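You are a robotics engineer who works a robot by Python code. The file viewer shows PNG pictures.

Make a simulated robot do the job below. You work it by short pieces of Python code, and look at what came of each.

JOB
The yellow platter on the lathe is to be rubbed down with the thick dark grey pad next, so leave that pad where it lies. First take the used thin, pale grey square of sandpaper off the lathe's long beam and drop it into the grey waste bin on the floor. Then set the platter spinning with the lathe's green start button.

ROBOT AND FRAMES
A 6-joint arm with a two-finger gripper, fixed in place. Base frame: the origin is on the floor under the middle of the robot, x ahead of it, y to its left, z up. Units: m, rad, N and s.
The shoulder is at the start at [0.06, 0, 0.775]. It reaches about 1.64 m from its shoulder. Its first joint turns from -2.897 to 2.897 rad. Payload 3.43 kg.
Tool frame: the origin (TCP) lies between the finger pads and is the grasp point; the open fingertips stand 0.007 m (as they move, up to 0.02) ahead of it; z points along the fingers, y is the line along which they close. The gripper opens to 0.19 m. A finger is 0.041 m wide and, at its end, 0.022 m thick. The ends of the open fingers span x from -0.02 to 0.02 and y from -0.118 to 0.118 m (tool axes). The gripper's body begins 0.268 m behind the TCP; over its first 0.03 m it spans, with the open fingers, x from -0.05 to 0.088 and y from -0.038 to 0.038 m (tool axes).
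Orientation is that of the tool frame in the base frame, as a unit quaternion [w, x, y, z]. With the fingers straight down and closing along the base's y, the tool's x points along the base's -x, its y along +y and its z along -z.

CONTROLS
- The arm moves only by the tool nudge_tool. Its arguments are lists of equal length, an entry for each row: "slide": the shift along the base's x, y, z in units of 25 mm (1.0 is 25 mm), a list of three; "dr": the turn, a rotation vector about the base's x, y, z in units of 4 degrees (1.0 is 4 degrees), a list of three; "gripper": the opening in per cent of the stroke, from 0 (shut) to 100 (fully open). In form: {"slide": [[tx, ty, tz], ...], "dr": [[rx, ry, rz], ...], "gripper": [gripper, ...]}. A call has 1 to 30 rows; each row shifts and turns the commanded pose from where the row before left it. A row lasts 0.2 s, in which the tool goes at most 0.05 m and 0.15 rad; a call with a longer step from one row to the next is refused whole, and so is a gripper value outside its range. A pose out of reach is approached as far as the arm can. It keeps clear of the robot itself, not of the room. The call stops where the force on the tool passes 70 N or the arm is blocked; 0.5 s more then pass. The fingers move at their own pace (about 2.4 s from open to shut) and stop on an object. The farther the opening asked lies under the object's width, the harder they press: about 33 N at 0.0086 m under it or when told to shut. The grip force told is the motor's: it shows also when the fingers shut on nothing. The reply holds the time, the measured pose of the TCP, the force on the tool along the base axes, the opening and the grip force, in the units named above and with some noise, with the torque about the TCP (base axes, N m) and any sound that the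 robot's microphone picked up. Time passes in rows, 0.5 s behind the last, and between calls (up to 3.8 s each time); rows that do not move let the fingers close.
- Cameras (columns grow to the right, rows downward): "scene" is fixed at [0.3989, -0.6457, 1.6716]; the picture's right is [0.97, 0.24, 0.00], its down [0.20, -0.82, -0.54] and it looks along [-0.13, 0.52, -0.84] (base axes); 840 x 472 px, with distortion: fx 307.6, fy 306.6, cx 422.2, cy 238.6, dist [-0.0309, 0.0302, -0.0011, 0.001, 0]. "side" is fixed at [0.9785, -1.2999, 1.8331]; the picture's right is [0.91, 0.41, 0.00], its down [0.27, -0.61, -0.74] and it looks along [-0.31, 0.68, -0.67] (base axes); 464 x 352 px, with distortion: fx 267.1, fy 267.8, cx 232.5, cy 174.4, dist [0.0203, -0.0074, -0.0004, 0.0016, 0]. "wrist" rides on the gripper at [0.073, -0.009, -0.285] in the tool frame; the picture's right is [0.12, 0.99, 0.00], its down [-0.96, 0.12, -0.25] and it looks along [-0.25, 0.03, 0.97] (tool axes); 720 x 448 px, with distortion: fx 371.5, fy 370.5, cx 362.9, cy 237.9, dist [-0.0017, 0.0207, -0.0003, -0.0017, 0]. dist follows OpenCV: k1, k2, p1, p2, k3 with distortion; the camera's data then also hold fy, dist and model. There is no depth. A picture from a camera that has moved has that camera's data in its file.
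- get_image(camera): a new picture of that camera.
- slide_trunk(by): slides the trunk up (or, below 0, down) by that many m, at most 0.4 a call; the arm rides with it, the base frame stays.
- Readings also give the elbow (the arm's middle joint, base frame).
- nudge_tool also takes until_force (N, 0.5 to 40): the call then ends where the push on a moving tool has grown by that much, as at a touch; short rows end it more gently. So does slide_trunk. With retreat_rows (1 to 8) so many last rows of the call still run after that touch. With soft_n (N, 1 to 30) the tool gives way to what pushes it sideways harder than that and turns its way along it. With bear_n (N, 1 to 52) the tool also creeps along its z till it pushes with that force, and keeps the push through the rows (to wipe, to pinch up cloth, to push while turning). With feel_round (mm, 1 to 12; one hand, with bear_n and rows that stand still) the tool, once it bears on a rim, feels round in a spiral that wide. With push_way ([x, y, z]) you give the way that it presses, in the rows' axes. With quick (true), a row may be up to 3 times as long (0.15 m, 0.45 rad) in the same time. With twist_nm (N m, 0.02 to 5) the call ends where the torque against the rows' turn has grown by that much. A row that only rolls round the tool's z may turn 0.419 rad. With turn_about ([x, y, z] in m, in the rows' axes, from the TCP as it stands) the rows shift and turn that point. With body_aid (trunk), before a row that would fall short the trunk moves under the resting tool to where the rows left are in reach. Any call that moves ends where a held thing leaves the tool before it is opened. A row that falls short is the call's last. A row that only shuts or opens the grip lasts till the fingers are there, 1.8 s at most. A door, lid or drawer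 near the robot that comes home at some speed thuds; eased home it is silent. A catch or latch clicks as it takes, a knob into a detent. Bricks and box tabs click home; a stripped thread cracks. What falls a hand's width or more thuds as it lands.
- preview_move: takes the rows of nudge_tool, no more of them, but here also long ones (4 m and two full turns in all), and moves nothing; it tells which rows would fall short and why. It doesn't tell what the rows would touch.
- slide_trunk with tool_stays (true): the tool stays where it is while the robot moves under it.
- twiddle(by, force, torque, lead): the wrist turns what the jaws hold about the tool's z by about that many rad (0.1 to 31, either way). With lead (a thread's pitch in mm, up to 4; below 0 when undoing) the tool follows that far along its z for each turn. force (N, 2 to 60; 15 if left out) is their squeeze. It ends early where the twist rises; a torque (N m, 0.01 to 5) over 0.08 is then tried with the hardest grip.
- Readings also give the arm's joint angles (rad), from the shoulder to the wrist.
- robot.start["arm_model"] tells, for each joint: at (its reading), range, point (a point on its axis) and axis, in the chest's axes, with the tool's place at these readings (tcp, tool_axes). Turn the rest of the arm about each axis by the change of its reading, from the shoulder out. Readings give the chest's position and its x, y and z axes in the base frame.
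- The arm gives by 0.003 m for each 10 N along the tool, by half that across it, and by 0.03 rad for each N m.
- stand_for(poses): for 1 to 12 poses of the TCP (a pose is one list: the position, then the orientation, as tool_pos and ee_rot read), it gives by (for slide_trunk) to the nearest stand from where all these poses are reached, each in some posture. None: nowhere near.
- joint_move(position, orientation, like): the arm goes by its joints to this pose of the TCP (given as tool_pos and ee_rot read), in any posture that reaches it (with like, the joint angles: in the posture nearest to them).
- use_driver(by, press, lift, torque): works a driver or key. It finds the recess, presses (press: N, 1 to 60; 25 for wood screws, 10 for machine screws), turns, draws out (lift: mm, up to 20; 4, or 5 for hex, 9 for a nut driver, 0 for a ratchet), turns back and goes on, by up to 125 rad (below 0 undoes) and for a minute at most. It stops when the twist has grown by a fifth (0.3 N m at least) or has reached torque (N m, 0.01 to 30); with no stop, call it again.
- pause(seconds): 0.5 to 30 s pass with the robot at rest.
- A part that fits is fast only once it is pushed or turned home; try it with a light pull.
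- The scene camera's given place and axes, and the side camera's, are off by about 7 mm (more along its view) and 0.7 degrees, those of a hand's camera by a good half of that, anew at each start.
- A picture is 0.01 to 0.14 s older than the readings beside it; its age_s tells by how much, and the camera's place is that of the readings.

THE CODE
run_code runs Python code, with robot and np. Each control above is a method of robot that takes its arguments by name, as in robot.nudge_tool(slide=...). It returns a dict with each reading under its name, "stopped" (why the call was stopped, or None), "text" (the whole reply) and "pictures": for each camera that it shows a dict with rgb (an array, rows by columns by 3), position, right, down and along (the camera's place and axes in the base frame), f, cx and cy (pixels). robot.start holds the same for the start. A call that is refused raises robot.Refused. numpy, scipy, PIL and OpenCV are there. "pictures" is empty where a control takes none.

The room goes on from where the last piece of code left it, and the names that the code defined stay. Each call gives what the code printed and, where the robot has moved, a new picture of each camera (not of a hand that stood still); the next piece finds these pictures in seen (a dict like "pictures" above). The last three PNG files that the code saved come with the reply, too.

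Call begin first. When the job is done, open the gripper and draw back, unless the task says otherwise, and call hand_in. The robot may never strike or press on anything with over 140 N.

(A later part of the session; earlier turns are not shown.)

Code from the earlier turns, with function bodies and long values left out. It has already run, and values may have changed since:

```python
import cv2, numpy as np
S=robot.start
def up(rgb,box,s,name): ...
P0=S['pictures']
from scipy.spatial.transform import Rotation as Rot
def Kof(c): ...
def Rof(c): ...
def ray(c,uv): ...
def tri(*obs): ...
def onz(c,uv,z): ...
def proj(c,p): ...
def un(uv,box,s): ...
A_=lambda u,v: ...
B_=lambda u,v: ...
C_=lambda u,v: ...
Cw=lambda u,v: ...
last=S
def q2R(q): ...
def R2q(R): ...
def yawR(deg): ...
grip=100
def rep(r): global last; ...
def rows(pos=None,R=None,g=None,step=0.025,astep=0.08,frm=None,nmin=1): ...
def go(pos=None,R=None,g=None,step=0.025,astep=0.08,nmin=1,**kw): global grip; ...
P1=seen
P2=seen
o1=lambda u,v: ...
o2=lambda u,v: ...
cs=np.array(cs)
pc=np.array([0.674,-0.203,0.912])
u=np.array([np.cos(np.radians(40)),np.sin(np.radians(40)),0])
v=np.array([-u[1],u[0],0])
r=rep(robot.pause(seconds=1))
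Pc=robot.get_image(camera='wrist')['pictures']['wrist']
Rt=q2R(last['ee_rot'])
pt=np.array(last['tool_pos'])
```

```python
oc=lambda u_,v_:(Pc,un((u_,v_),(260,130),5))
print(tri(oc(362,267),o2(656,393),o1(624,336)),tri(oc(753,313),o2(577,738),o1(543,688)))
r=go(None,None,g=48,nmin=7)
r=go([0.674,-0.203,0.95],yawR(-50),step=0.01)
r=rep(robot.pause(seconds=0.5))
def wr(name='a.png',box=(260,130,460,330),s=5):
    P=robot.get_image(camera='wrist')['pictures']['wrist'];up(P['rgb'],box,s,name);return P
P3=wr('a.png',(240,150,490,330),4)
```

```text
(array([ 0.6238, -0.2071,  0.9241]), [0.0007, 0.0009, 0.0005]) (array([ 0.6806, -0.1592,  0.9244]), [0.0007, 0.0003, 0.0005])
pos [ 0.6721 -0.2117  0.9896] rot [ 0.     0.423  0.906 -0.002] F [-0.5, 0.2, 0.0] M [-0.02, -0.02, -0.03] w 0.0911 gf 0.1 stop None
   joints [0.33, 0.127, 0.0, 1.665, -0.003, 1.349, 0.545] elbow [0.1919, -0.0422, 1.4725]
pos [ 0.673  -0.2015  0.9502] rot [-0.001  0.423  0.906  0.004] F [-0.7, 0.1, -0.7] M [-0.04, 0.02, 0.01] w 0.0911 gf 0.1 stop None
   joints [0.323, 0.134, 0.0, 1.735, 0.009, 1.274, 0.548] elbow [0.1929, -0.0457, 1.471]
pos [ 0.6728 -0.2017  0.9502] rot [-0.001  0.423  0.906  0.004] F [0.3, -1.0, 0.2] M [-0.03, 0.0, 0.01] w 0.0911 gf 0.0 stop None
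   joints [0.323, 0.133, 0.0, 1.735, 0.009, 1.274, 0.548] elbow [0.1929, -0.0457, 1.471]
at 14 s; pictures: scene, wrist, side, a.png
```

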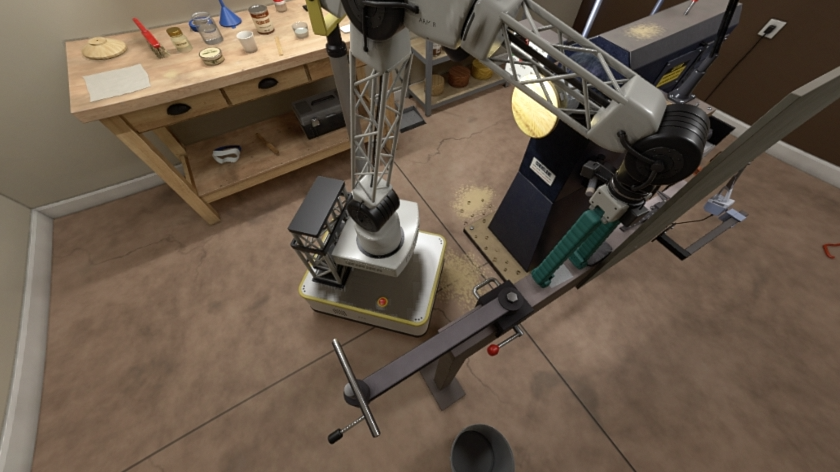

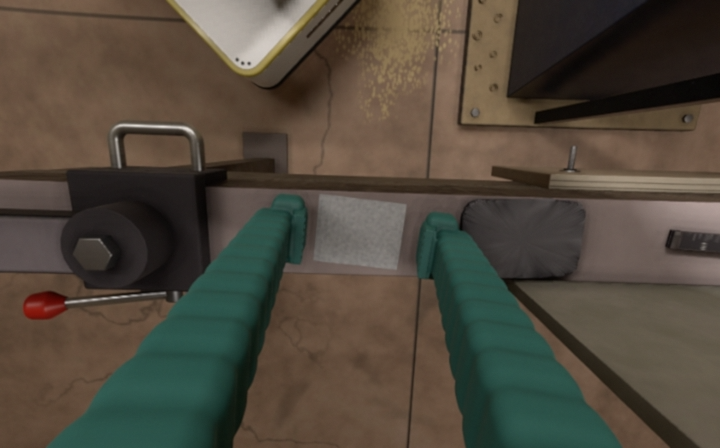

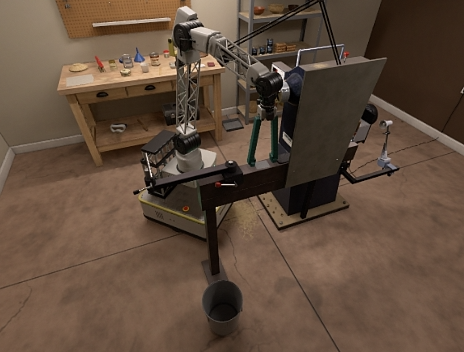

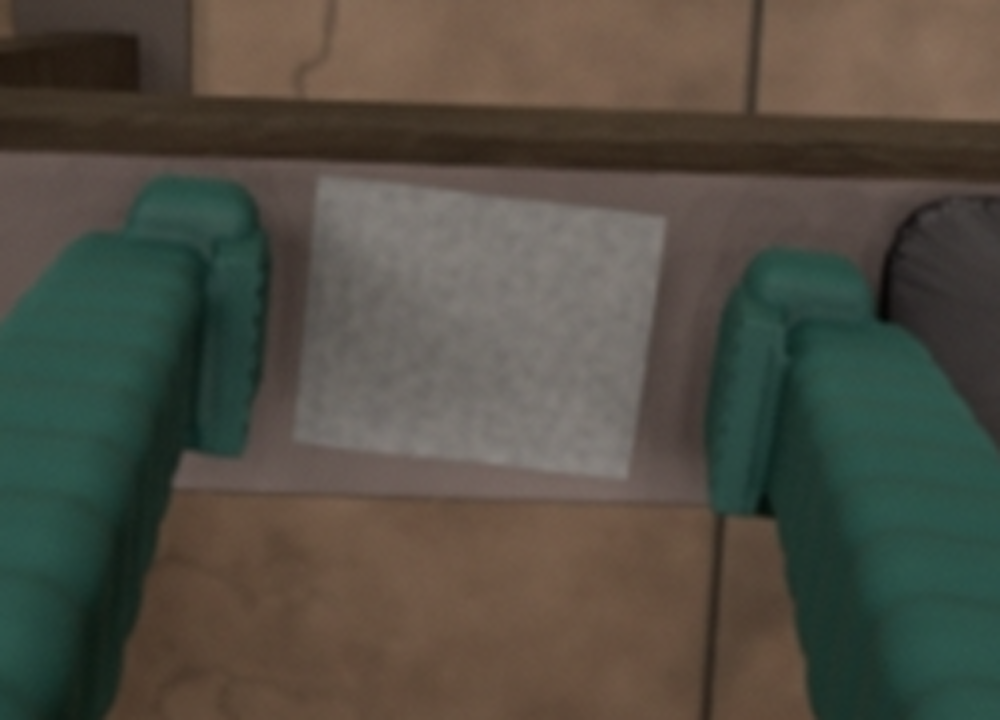

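```python
def rel(d,n,dr=(0,0,0),g=None,**kw):
    global grip
    if g is not None: grip=g
    return rep(robot.nudge_tool(slide=[(np.array(d,float)/n/0.025).tolist()]*n,dr=[(np.array(dr,float)/n/4).tolist()]*n,gripper=[grip]*n,**kw))
r=rel(-0.002*u,1)
r=rel([0,0,-0.04],25,until_force=3)
print(r['text'])
r=rep(robot.pause(seconds=0.5))
P4=wr('a.png',(240,150,490,330),4)
```

```text
pos [ 0.672  -0.2038  0.9497] rot [-0.001  0.423  0.906  0.004] F [0.1, 0.5, -0.2] M [0.02, 0.02, -0.03] w 0.0911 gf 0.2 stop None
   joints [0.326, 0.133, 0.0, 1.737, 0.009, 1.272, 0.545] elbow [0.1929, -0.0457, 1.471]
pos [ 0.6721 -0.203   0.9382] rot [-0.002  0.423  0.906  0.003] F [0.3, -0.1, 0.5] M [-0.02, 0.02, 0.04] w 0.0911 gf 0.1 stop stopped in row 8: the force on the tool changed by as much as was asked; the commanded pose now lies on the row's line, as far along as the tool got
   joints [0.325, 0.136, 0.0, 1.752, 0.007, 1.255, 0.546] elbow [0.1954, -0.0471, 1.4685]
clock: 17.1
tool_pos: [0.6721, -0.203, 0.9382]
ee_rot: [-0.002, 0.423, 0.906, 0.003]
ft_force: [0.3, -0.1, 0.5]
moment: [-0.02, 0.02, 0.04]
width: 0.0911
gripper_force: 0.1
joint angles: [0.325, 0.136, 0.0, 1.752, 0.007, 1.255, 0.546]
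elbow: [0.1954, -0.0471, 1.4685]
joints allow a turn about the tool's z of: [2.443, -3.491]
trunk travel left (down, up): [-0.15, 0.09]
chest position: [0.0004, -0.001, 0.7746]
chest axes: [[1.0, 0.0, 0.0], [0.0, 1.0, 0.0], [0.0, 0.0, 1.0]]
stopped in row 8: the force on the tool changed by as much as was asked; the commanded pose now lies on the row's line, as far along as the tool got
pos [ 0.6721 -0.203   0.9382] rot [-0.002  0.423  0.906  0.003] F [0.3, -0.5, 1.0] M [-0.04, 0.0, 0.07] w 0.0907 gf 0.0 stop None
   joints [0.325, 0.136, 0.0, 1.752, 0.007, 1.253, 0.546] elbow [0.1954, -0.0471, 1.4685]
at 18 s; pictures: scene, wrist, side, a.png
```

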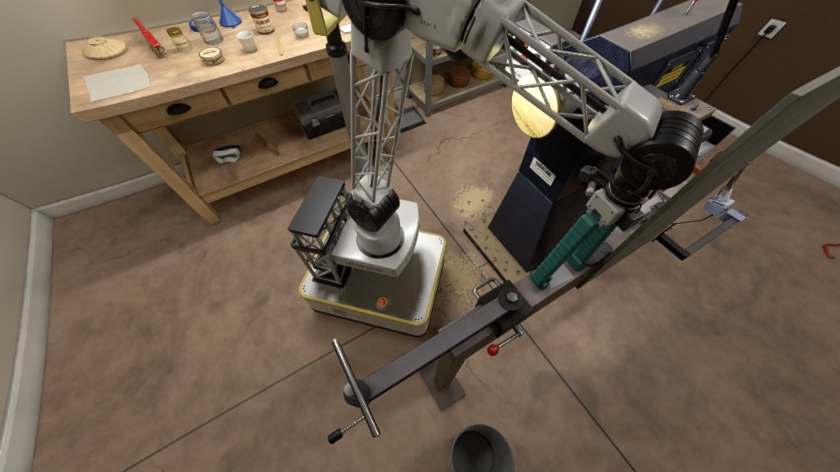

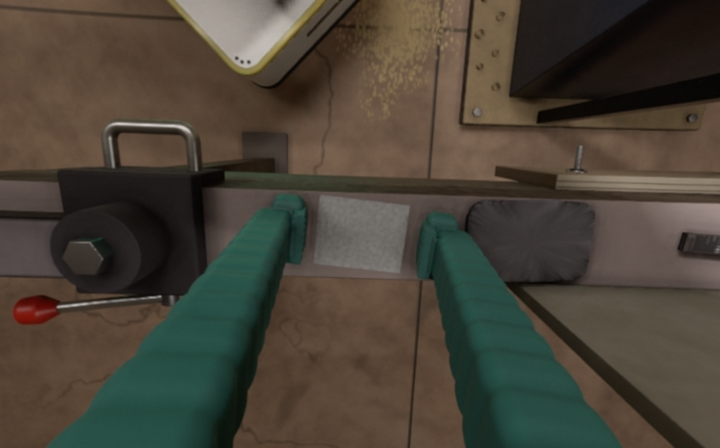

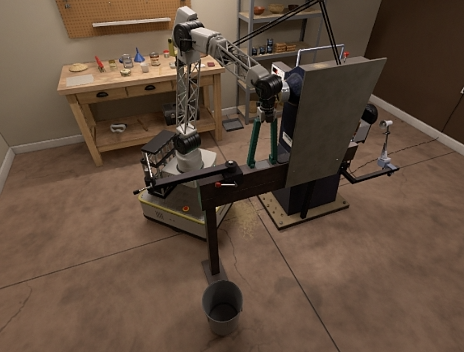

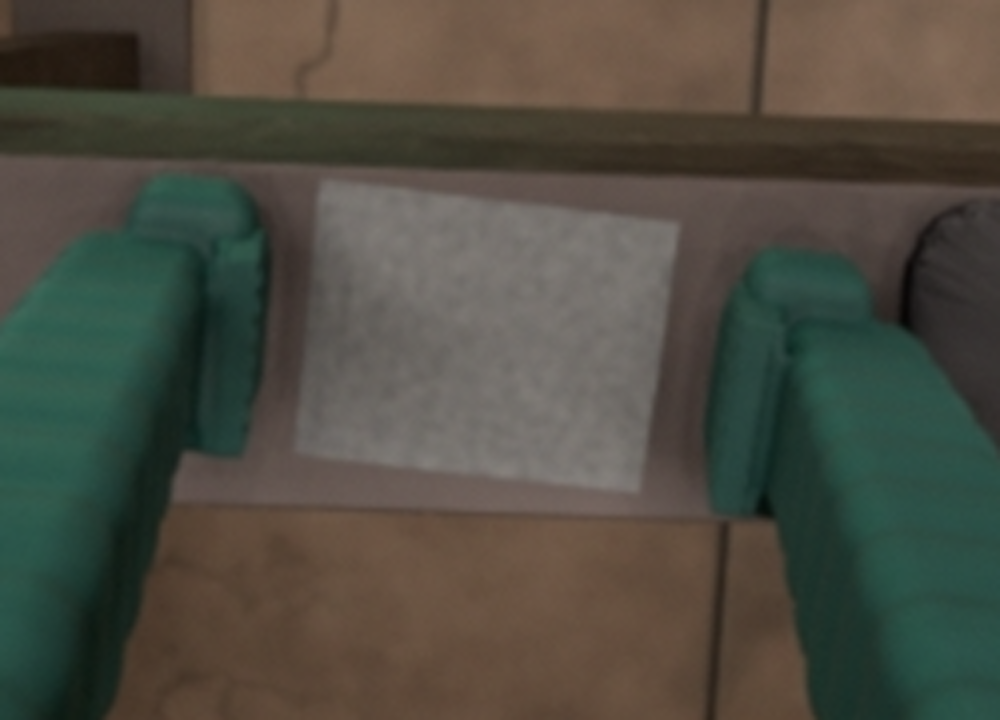

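```python
r=rel([0,0,0],5,bear_n=4)
gs=[46,44,42,40,38,36,36,36]
r=rep(robot.nudge_tool(slide=[[0,0,0]]*len(gs),dr=[[0,0,0]]*len(gs),gripper=gs,bear_n=4));grip=36
print(r['text'])
P5=wr('a.png',(240,150,490,330),4)
```

```text
pos [ 0.6716 -0.2032  0.9379] rot [-0.001  0.423  0.906  0.002] F [0.7, 0.6, 1.9] M [-0.13, 0.12, 0.0] w 0.0907 gf 0.0 stop None
   joints [0.323, 0.136, 0.0, 1.752, 0.003, 1.255, 0.548] elbow [0.1949, -0.0481, 1.4692]
pos [ 0.6713 -0.204   0.9397] rot [0.    0.422 0.906 0.   ] F [0.0, 0.0, 4.3] M [0.01, -0.02, -0.02] w 0.0675 gf 0.1 stop None
   joints [0.321, 0.136, 0.0, 1.752, 0.0, 1.253, 0.55] elbow [0.1922, -0.0472, 1.4682]
clock: 22.0
tool_pos: [0.6713, -0.204, 0.9397]
ee_rot: [0.0, 0.422, 0.906, 0.0]
ft_force: [0.0, 0.0, 4.3]
mean force: [0.22, 0.59, 4.41]
moment: [0.01, -0.02, -0.02]
width: 0.0675
gripper_force: 0.1
joint angles: [0.321, 0.136, 0.0, 1.752, 0.0, 1.253, 0.55]
elbow: [0.1922, -0.0472, 1.4682]
joints allow a turn about the tool's z of: [2.443, -3.491]
trunk travel left (down, up): [-0.15, 0.09]
chest position: [0.0004, -0.001, 0.7746]
chest axes: [[1.0, 0.0, 0.0], [0.0, 1.0, 0.0], [0.0, 0.0, 1.0]]
at 22 s; pictures: scene, wrist, side, a.png
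```

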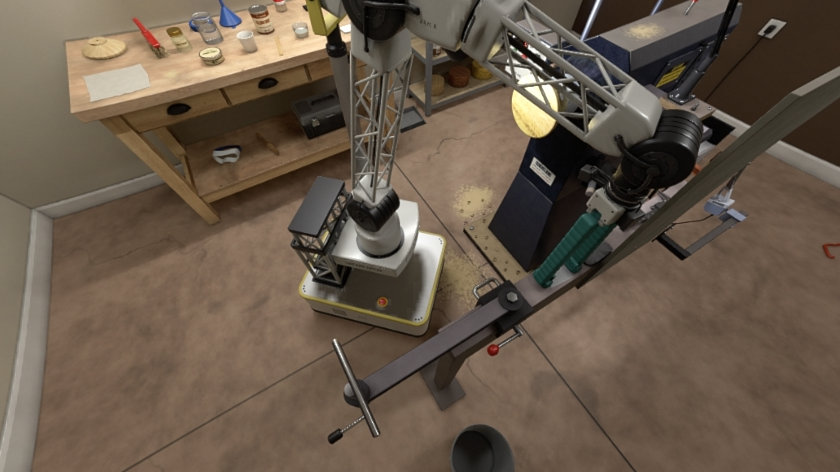

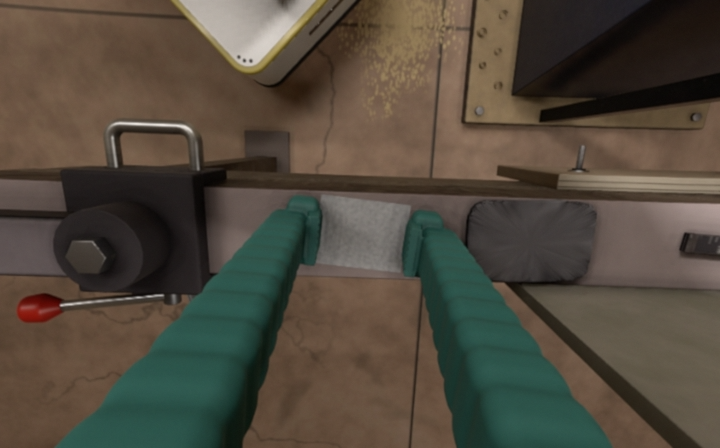

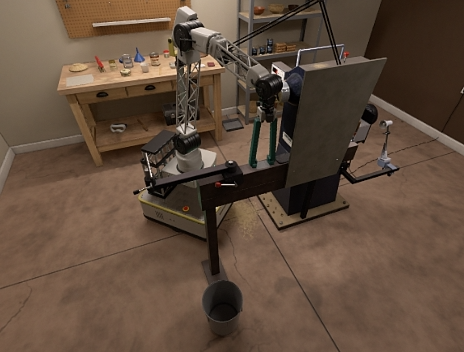

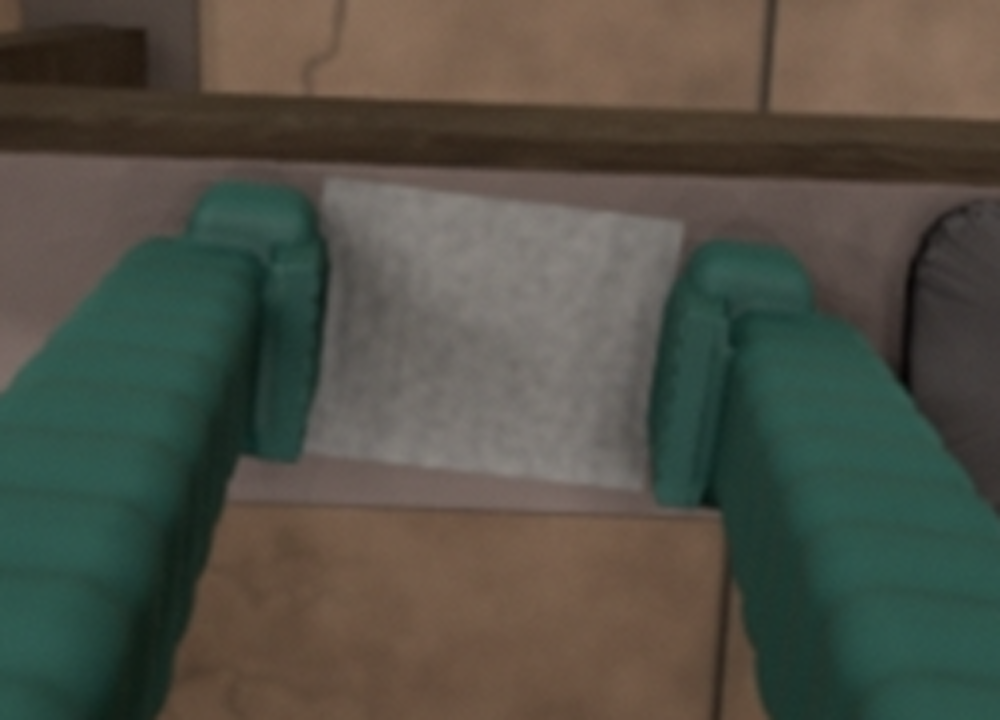

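```python
gs=[34,32,30,30,30]
r=rep(robot.nudge_tool(slide=[[0,0,0]]*len(gs),dr=[[0,0,0]]*len(gs),gripper=gs,bear_n=4));grip=30
P5=wr('a.png',(240,150,490,330),4)
Ps=robot.get_image(camera='scene')['pictures']['scene'];up(Ps['rgb'],(510,220,630,320),8,'b.png')
```

```text
pos [ 0.6708 -0.2044  0.9401] rot [0.    0.422 0.906 0.   ] F [-1.1, -0.2, 4.5] M [0.0, 0.01, -0.03] w 0.0559 gf 0.0 stop None
   joints [0.323, 0.134, 0.0, 1.752, 0.0, 1.255, 0.55] elbow [0.1922, -0.0472, 1.4682]
at 29 s; pictures: scene, wrist, side, a.png, b.png
```

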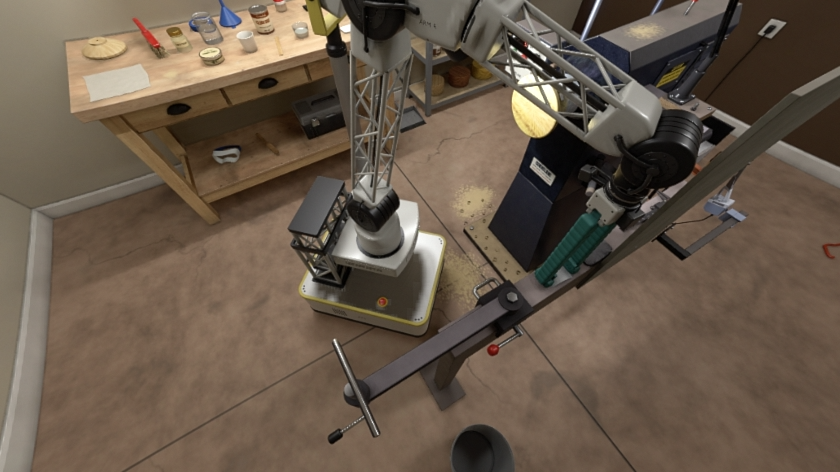

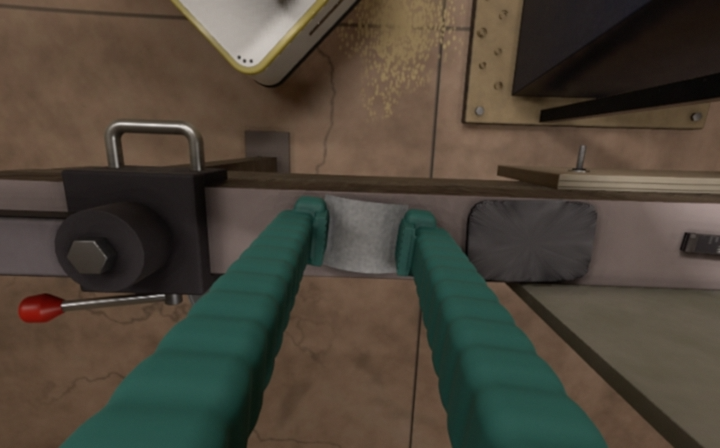

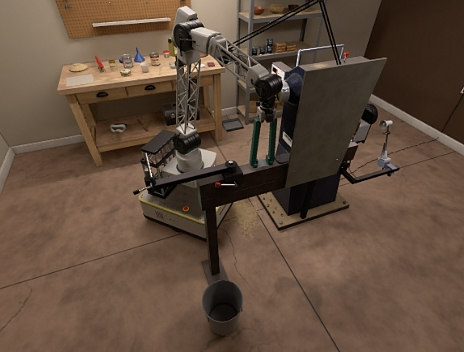

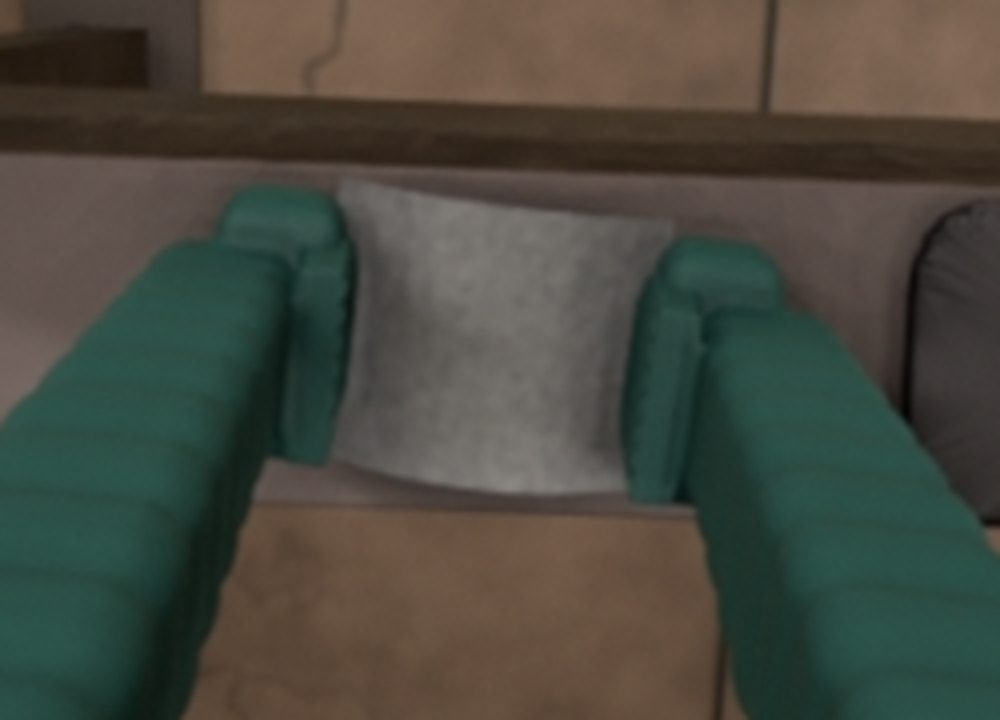

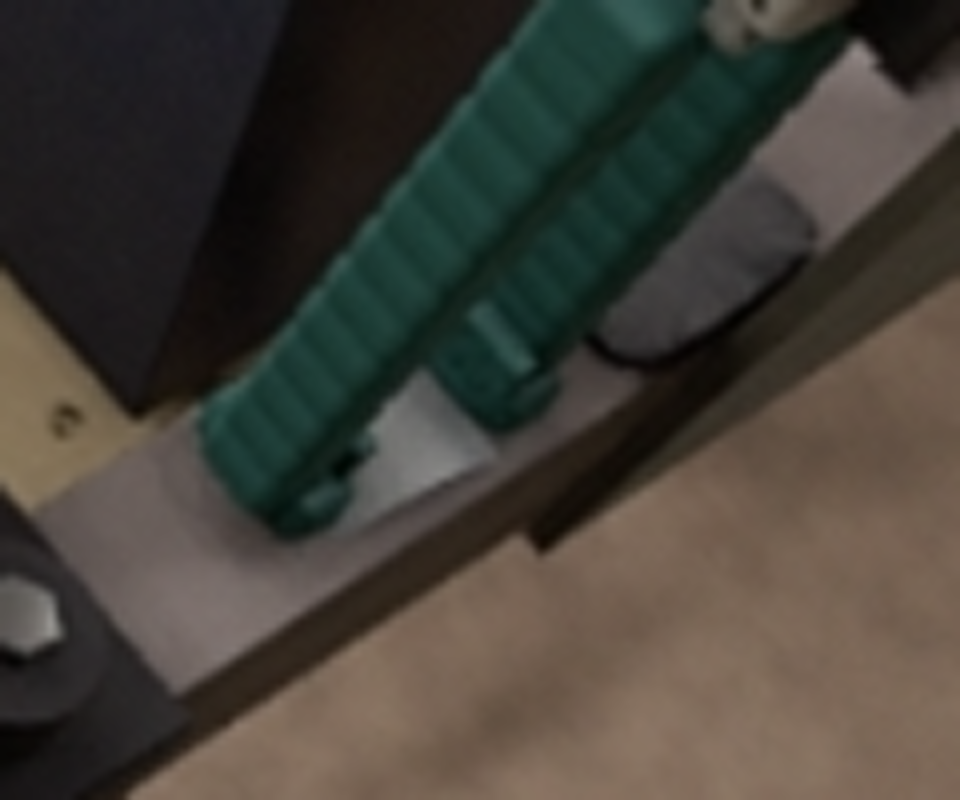

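```python
gs=[28,26,24,22,20,18,16,14,14]
r=rep(robot.nudge_tool(slide=[[0,0,0]]*len(gs),dr=[[0,0,0]]*len(gs),gripper=gs,bear_n=4));grip=14
P5=wr('a.png',(240,150,490,330),4)
gs=[12,10,8,6,4,2,0,0,0]
r=rep(robot.nudge_tool(slide=[[0,0,0]]*len(gs),dr=[[0,0,0]]*len(gs),gripper=gs,bear_n=4));grip=0
P5=wr('b.png',(240,150,490,330),4)
Ps=robot.get_image(camera='scene')['pictures']['scene'];up(Ps['rgb'],(510,220,630,320),8,'c.png')
```

```text
pos [ 0.6716 -0.2038  0.9415] rot [0.    0.424 0.906 0.   ] F [0.1, 0.1, 4.4] M [0.04, 0.01, 0.04] w 0.0263 gf 0.6 stop None
   joints [0.321, 0.134, 0.0, 1.752, 0.0, 1.255, 0.553] elbow [0.1922, -0.0472, 1.4682]
pos [ 0.6719 -0.2036  0.9411] rot [-0.003  0.423  0.906  0.001] F [0.7, 0.6, 3.8] M [-0.03, -0.01, 0.01] w 0.0015 gf 1.0 stop None
   joints [0.323, 0.136, 0.0, 1.751, 0.002, 1.258, 0.55] elbow [0.1925, -0.0452, 1.4703]
at 83 s; pictures: scene, wrist, side, a.png, b.png, c.png
```

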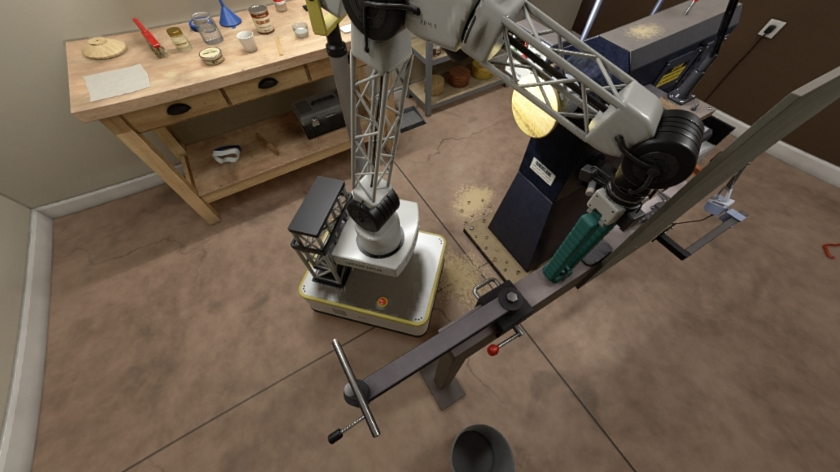

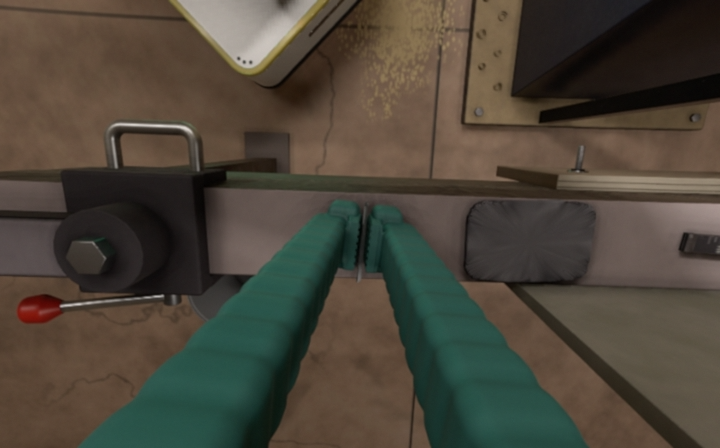

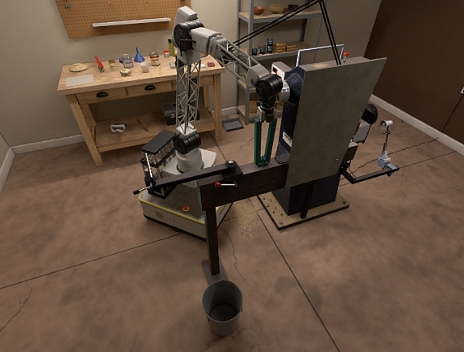

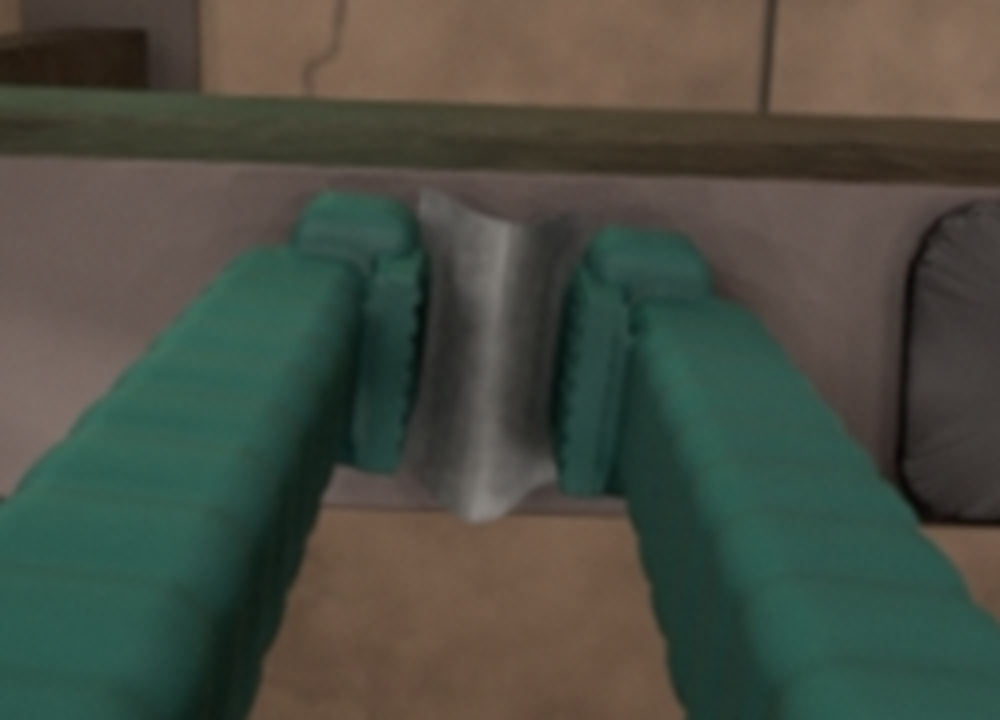

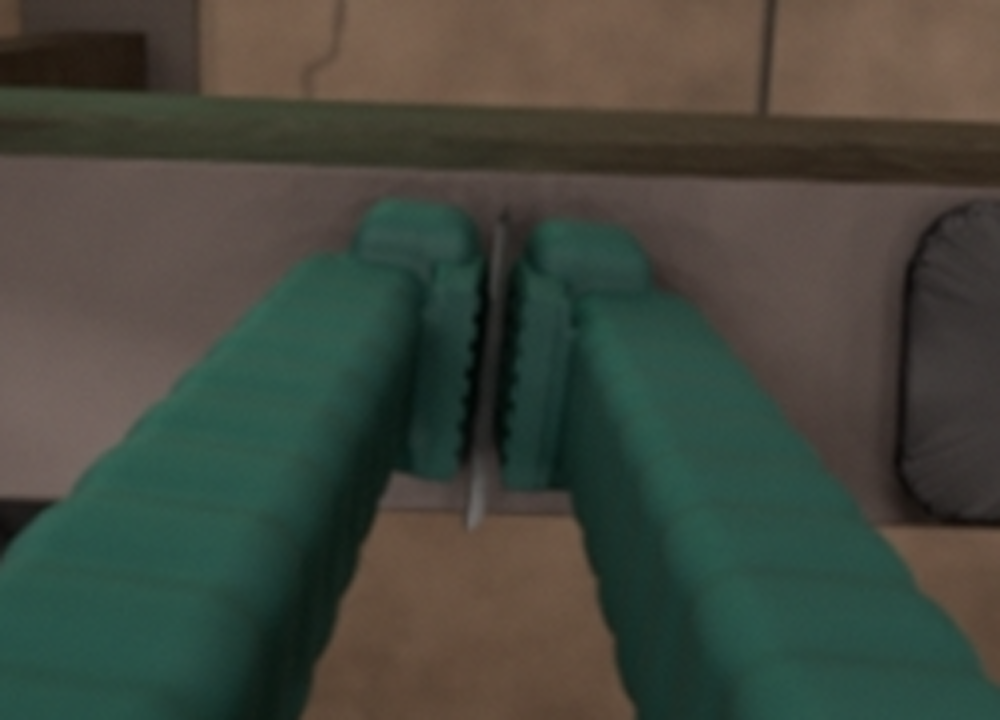

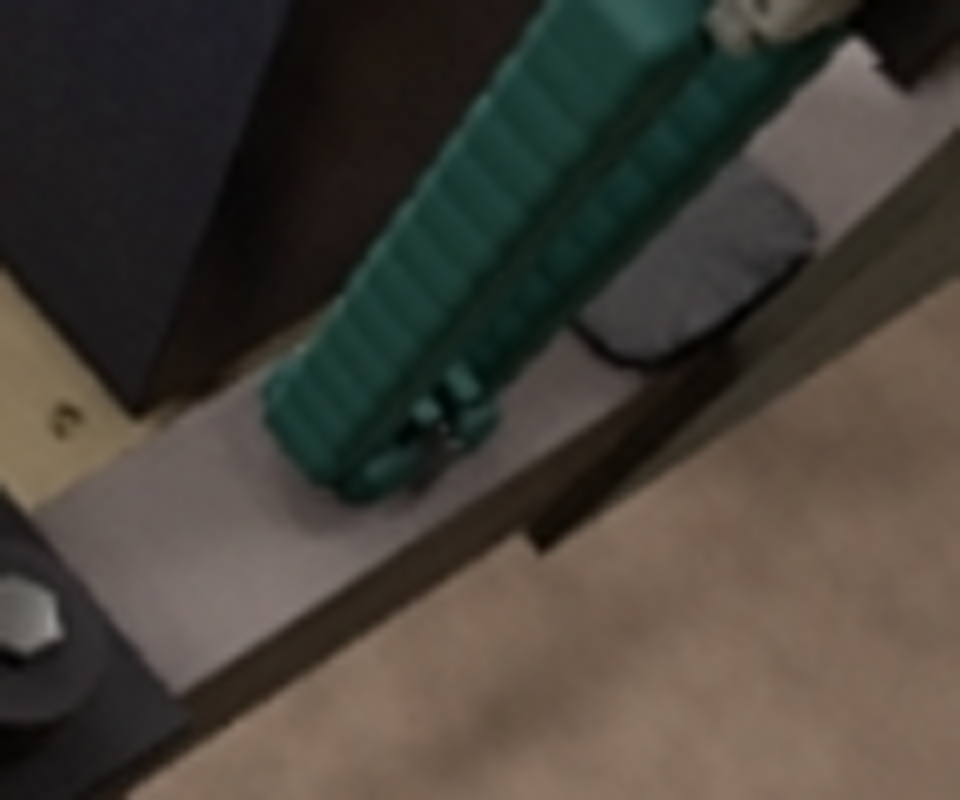

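```python
r=rel([0,0,0],4)
r=rel([0,0,0.03],6)
P5=wr('a.png',(240,150,490,330),4)
Ps=robot.get_image(camera='scene')['pictures']['scene'];up(Ps['rgb'],(510,220,630,320),8,'b.png')
```

```text
pos [ 0.6719 -0.2036  0.9411] rot [-0.003  0.423  0.906  0.001] F [-1.0, 0.2, 3.3] M [-0.05, 0.0, -0.01] w 0.0015 gf 0.3 stop None
   joints [0.323, 0.136, 0.0, 1.751, 0.002, 1.258, 0.55] elbow [0.1925, -0.0452, 1.4703]
pos [ 0.6714 -0.2038  0.9693] rot [-0.003  0.423  0.906  0.001] F [0.1, 0.4, -0.9] M [0.02, -0.02, 0.0] w 0.0015 gf 0.8 stop None
   joints [0.323, 0.129, 0.0, 1.703, 0.003, 1.312, 0.55] elbow [0.1931, -0.0415, 1.4699]
at 90 s; pictures: scene, wrist, side, a.png, b.png
```

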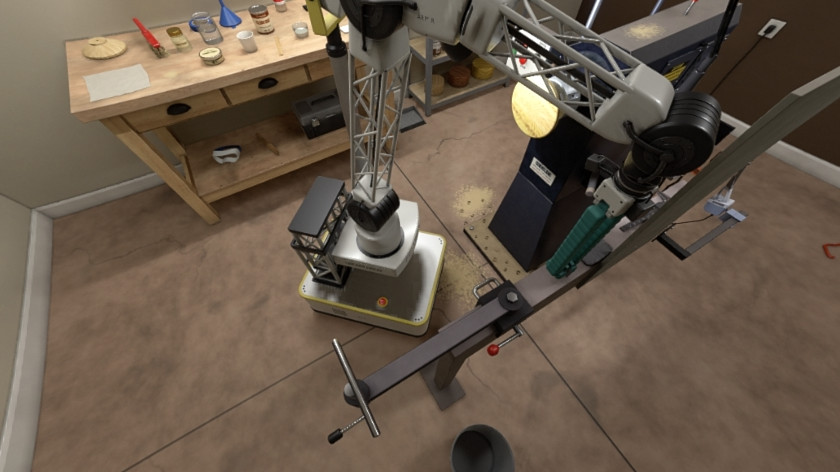

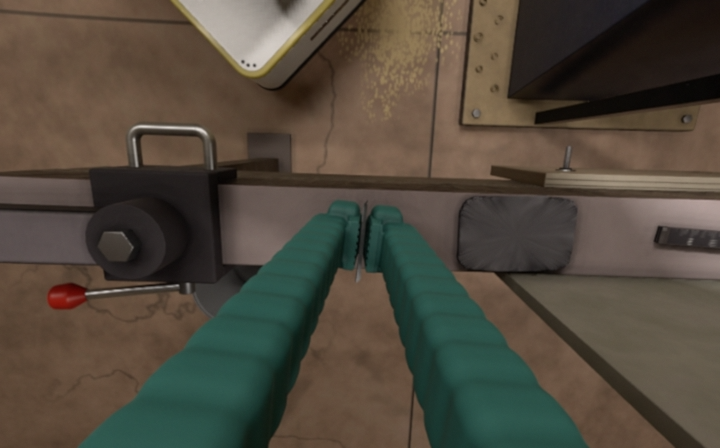

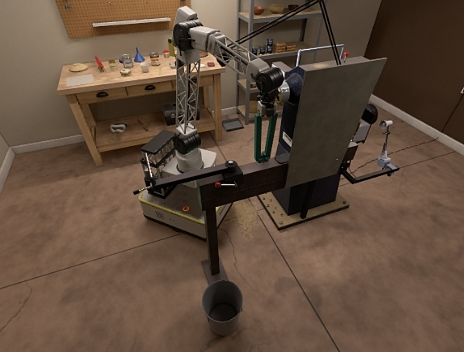

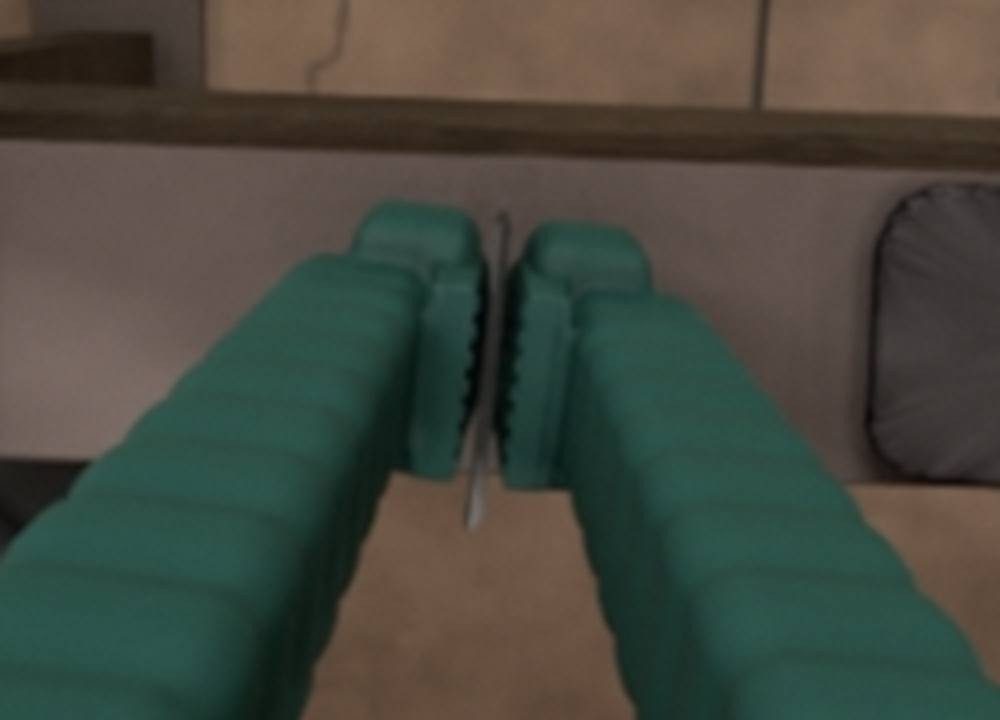

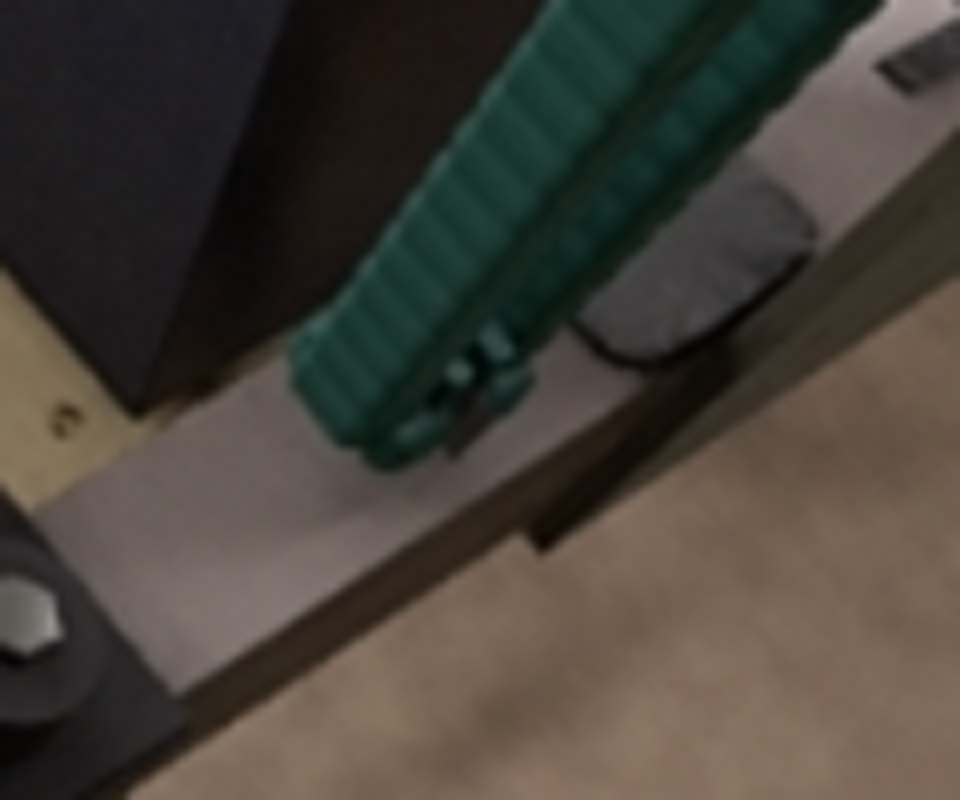

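```python
r=go([0.668,-0.212,1.08],yawR(-50),step=0.012)
print(robot.preview_move(**rows([0.65,-0.69,1.08],yawR(-50)))['text'])
r=go([0.65,-0.69,1.08],yawR(-50),step=0.018)
r=rep(robot.pause(seconds=0.5))
P6=wr('a.png',(240,130,490,330),4)
```

```text
pos [ 0.6698 -0.2113  1.0816] rot [0.001 0.423 0.906 0.002] F [0.0, 0.1, 0.1] M [-0.01, 0.02, -0.01] w 0.0015 gf 1.3 stop None
   joints [0.337, 0.119, 0.0, 1.499, 0.003, 1.525, 0.536] elbow [0.1836, -0.0421, 1.4701]
every row is in reach
pos [ 0.6488 -0.6885  1.0761] rot [ 0.001  0.423  0.906 -0.001] F [0.3, -0.6, -1.0] M [0.07, -0.04, -0.02] w 0.0015 gf 1.0 stop None
   joints [0.862, 0.55, 0.0, 0.84, -0.002, 1.749, 0.01] elbow [0.3261, -0.3126, 1.3544]
pos [ 0.649  -0.6885  1.0758] rot [ 0.001  0.424  0.906 -0.005] F [-0.4, 0.6, -0.5] M [-0.05, 0.0, 0.01] w 0.0015 gf 1.3 stop None
   joints [0.86, 0.548, 0.0, 0.843, -0.007, 1.745, 0.012] elbow [0.328, -0.3115, 1.3537]
at 99 s; pictures: scene, wrist, side, a.png
```

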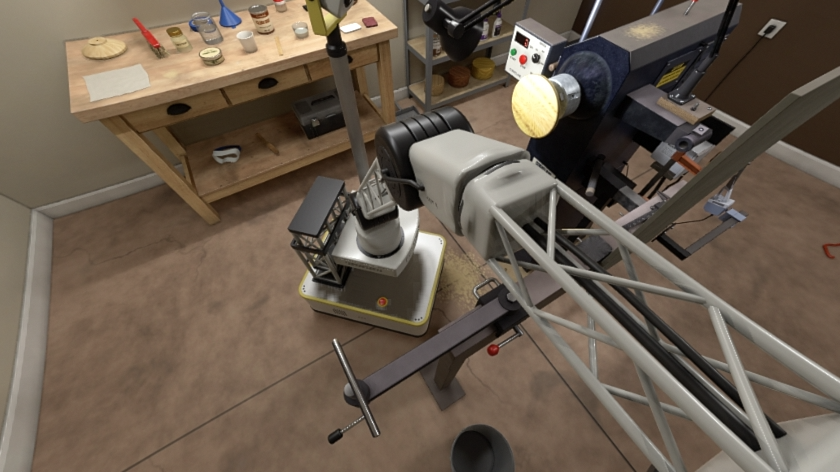

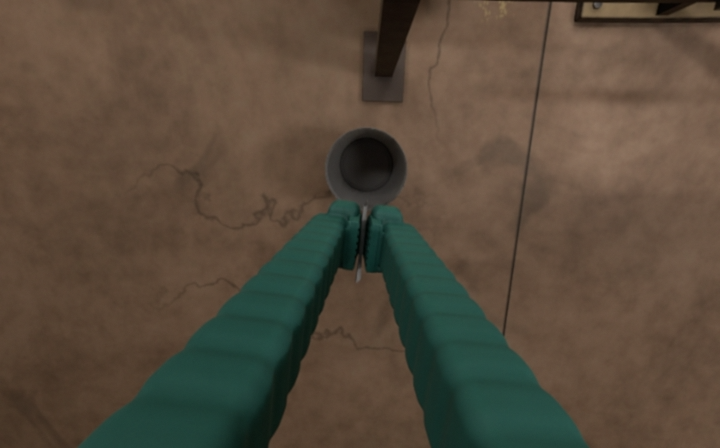

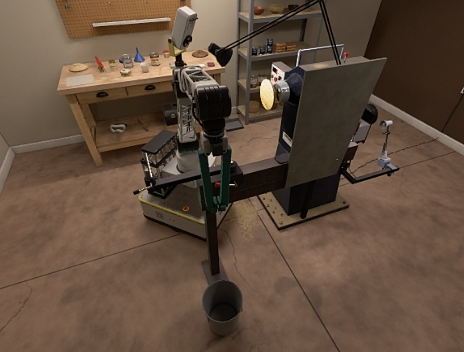

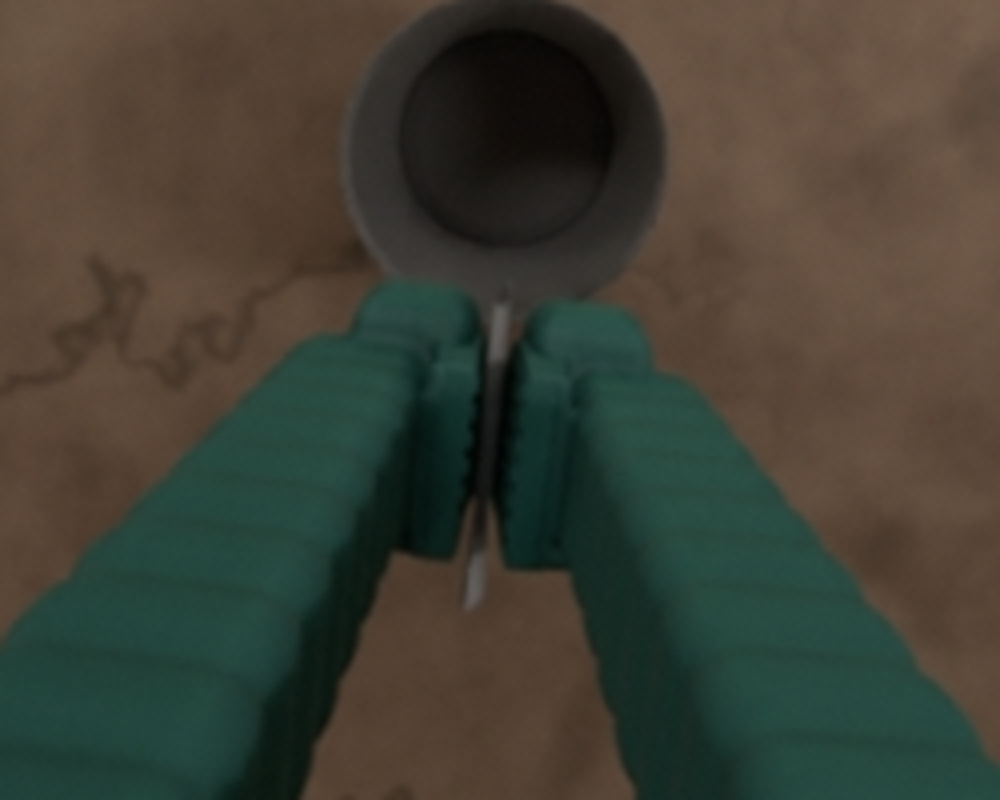

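```python
from scipy.optimize import least_squares
rim1=[(P1['wrist'],un(p,(200,0),7)) for p in [(380,92),(105,390),(430,742),(693,440),(590,170),(200,170),(200,635),(630,630)]]
rim2=[(P6,un(p,(240,130),4)) for p in [(342,160),(667,160),(390,42),(620,45),(380,268),(630,268)]]
rim3=[B_(*p) for p in [(359,981),(288,1050),(430,1050),(362,1125)]]
def res(x,obs): return [np.linalg.norm(onz(c,uv,x[2])[:2]-x[:2])-x[3] for c,uv in obs]
for obs in (rim1+rim2,rim1+rim2+rim3):
    s=least_squares(res,[.65,-.69,.27,.12],args=(obs,));print(s.x,np.abs(s.fun).max())
AM=S['arm_model']
def fk(q,chest):
    pts=[np.array(p,float) for p in AM['point']]+[np.array(AM['tcp'],float)]
    ax=[np.array(a,float) for a in AM['axis']];T=np.array(AM['tool_axes']).T
    for i in range(7):
        if np.linalg.norm(ax[i])<.5: continue
        R=Rot.from_rotvec(ax[i]*(q[i]-AM['at'][i]))
        for j in range(i+1,8): pts[j]=pts[i]+R.apply(pts[j]-pts[i])
        for j in range(i+1,7): ax[j]=R.apply(ax[j])
        T=R.as_matrix()@T
    return np.array(pts)+chest,Rot.from_matrix(T)
def ik(p,R,chest,q0):
    def f(q):
        pts,T=fk(q,chest);return np.r_[pts[-1]-p,0.3*(T*R.inv()).as_rotvec(),q[2]]
    return least_squares(f,q0).x
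def segd(a,b,P):
    P=np.atleast_2d(P);t=np.clip((P-a)@(b-a)/((b-a)@(b-a)),0,1);return np.linalg.norm(P-a-t[:,None]*(b-a),axis=1).min()
print('swing end',tri((P0['scene'],un((228,370),(300,300),4)),B_(103,645)))
print('rest ends',tri((P0['scene'],un((140,160),(300,300),4)),B_(86,535)),tri((P0['scene'],un((305,542),(300,300),4)),B_(113,652)))
print('beam end',tri((P0['scene'],un((618,228),(300,300),4)),B_(280,650)))
ub=np.array([.712,.702,0]);vb=np.array([-.702,.712,0])
bolt=np.array([.547,-.335,.995])
obsP=[bolt-ub*s+vb*t+[0,0,-.02] for s in np.arange(0,.5,.02) for t in (-.025,.025)]+[bolt+[0,0,.005]]
obsP+=[bolt+ub*s+vb*t+[0,0,-.04] for s in np.arange(-.05,.06,.02) for t in (-.055,.055)]+[np.array([.53,-.455,.94])]+[bolt+ub*s+vb*.09+[0,0,-.06] for s in (-.04,0,.04)]
obsP=np.array(obsP)
for cz in (0.7746,0.86):
  for z in (.6,.5,.4,.35,.3,.25):
    ch=np.array([0,0,cz]);q=ik(np.array([.65,-.69,z]),yawR(-50),ch,last['joint angles']);pts,_=fk(q,ch)
    print(cz,z,q,'elbow',pts[3],'upper',round(segd(pts[1],pts[3],obsP),3),'fore',round(segd(pts[4],pts[5],obsP),3))
```

```text
[ 0.6557 -0.6959  0.2325  0.122 ] 0.004668797013914247
[ 0.6524 -0.6963  0.2357  0.1209] 0.01390540726424419
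swing end (array([ 0.2384, -0.6163,  0.94  ]), [0.0082, 0.0082])
rest ends (array([ 0.1899, -0.546 ,  1.0647]), [0.0092, 0.0092]) (array([ 0.3142, -0.6763,  1.0103]), [0.0055, 0.0055])
beam end (array([ 0.4323, -0.4812,  0.89  ]), [0.0059, 0.0059])
0.7746 0.6 [ 0.8633  0.6732  0.      1.5733 -0.      0.8952  0.0092] elbow [ 0.3708 -0.3635  1.2983] upper 0.271 fore 0.219
0.7746 0.5 [0.8633 0.7596 0.     1.6259 0.     0.7562 0.0092] elbow [ 0.399  -0.3965  1.2551] upper 0.23 fore 0.178
0.7746 0.4 [ 0.8633  0.8597 -0.      1.6508  0.      0.6313  0.0092] elbow [ 0.4285 -0.431   1.2006] upper 0.174 fore 0.147
0.7746 0.35 [0.8633 0.914  0.     1.6529 0.     0.5749 0.0092] elbow [ 0.443  -0.448   1.1692] upper 0.143 fore 0.135
0.7746 0.3 [ 0.8633  0.9707 -0.      1.6481  0.      0.523   0.0092] elbow [ 0.4569 -0.4642  1.1351] upper 0.111 fore 0.126
0.7746 0.25 [ 0.8633  1.0294 -0.      1.6364  0.0001  0.4759  0.0092] elbow [ 0.47   -0.4795  1.0987] upper 0.077 fore 0.12
0.86 0.6 [ 0.8633  0.7461 -0.      1.62    0.      0.7757  0.0092] elbow [ 0.3948 -0.3915  1.3475] upper 0.298 fore 0.243
0.86 0.5 [0.8633 0.8443 0.     1.6488 0.     0.6486 0.0092] elbow [ 0.4243 -0.426   1.2946] upper 0.25 fore 0.199
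0.86 0.4 [0.8633 0.9539 0.     1.6502 0.     0.5377 0.0092] elbow [ 0.4529 -0.4596  1.2307] upper 0.193 fore 0.168
0.86 0.35 [0.8633 1.0121 0.     1.6406 0.0001 0.4892 0.0092] elbow [ 0.4663 -0.4752  1.195 ] upper 0.162 fore 0.157
0.86 0.3 [ 0.8633  1.0721 -0.      1.624   0.0001  0.4457  0.0092] elbow [ 0.4786 -0.4896  1.1568] upper 0.129 fore 0.148
0.86 0.25 [ 0.8633  1.1338 -0.      1.6005  0.0001  0.4075  0.0092] elbow [ 0.4897 -0.5025  1.1166] upper 0.095 fore 0.141
at 99 s; pictures: none, as the robot has not moved
```

```python
r=rep(robot.slide_trunk(by=0.08));print(r['chest position'])
print(robot.preview_move(**rows([0.654,-0.696,0.55],yawR(-50)))['text'])
r=go([0.654,-0.696,0.55],yawR(-50),step=0.021)
r=rep(robot.pause(seconds=0.5));print(r['chest position'])
Ps=robot.get_image(camera='side')['pictures']['side'];up(Ps['rgb'],(120,60,340,352),4,'a.png')
```

```text
pos [ 0.6482 -0.6894  1.157 ] rot [ 0.001  0.424  0.906 -0.004] F [0.0, 0.0, 0.3] M [0.03, -0.02, 0.02] w 0.0015 gf 0.4 stop None
   joints [0.86, 0.548, 0.0, 0.841, -0.007, 1.747, 0.012] elbow [0.3293, -0.3113, 1.4327]
[0.0005, -0.0001, 0.8545]
every row is in reach
pos [ 0.6549 -0.6949  0.5505] rot [-0.001  0.423  0.906  0.001] F [0.0, -0.1, -0.4] M [0.02, -0.02, 0.0] w 0.0015 gf 0.8 stop None
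   joints [0.864, 0.794, 0.0, 1.616, 0.002, 0.733, 0.009] elbow [0.4102, -0.4061, 1.3167]
pos [ 0.655  -0.695   0.5508] rot [0.    0.423 0.906 0.   ] F [-0.5, -0.1, 1.2] M [0.02, 0.01, 0.03] w 0.0015 gf 1.0 stop None
   joints [0.864, 0.794, 0.0, 1.616, 0.002, 0.731, 0.009] elbow [0.4102, -0.4061, 1.3167]
[0.0006, -0.0002, 0.8545]
at 108 s; pictures: scene, wrist, side, a.png
```

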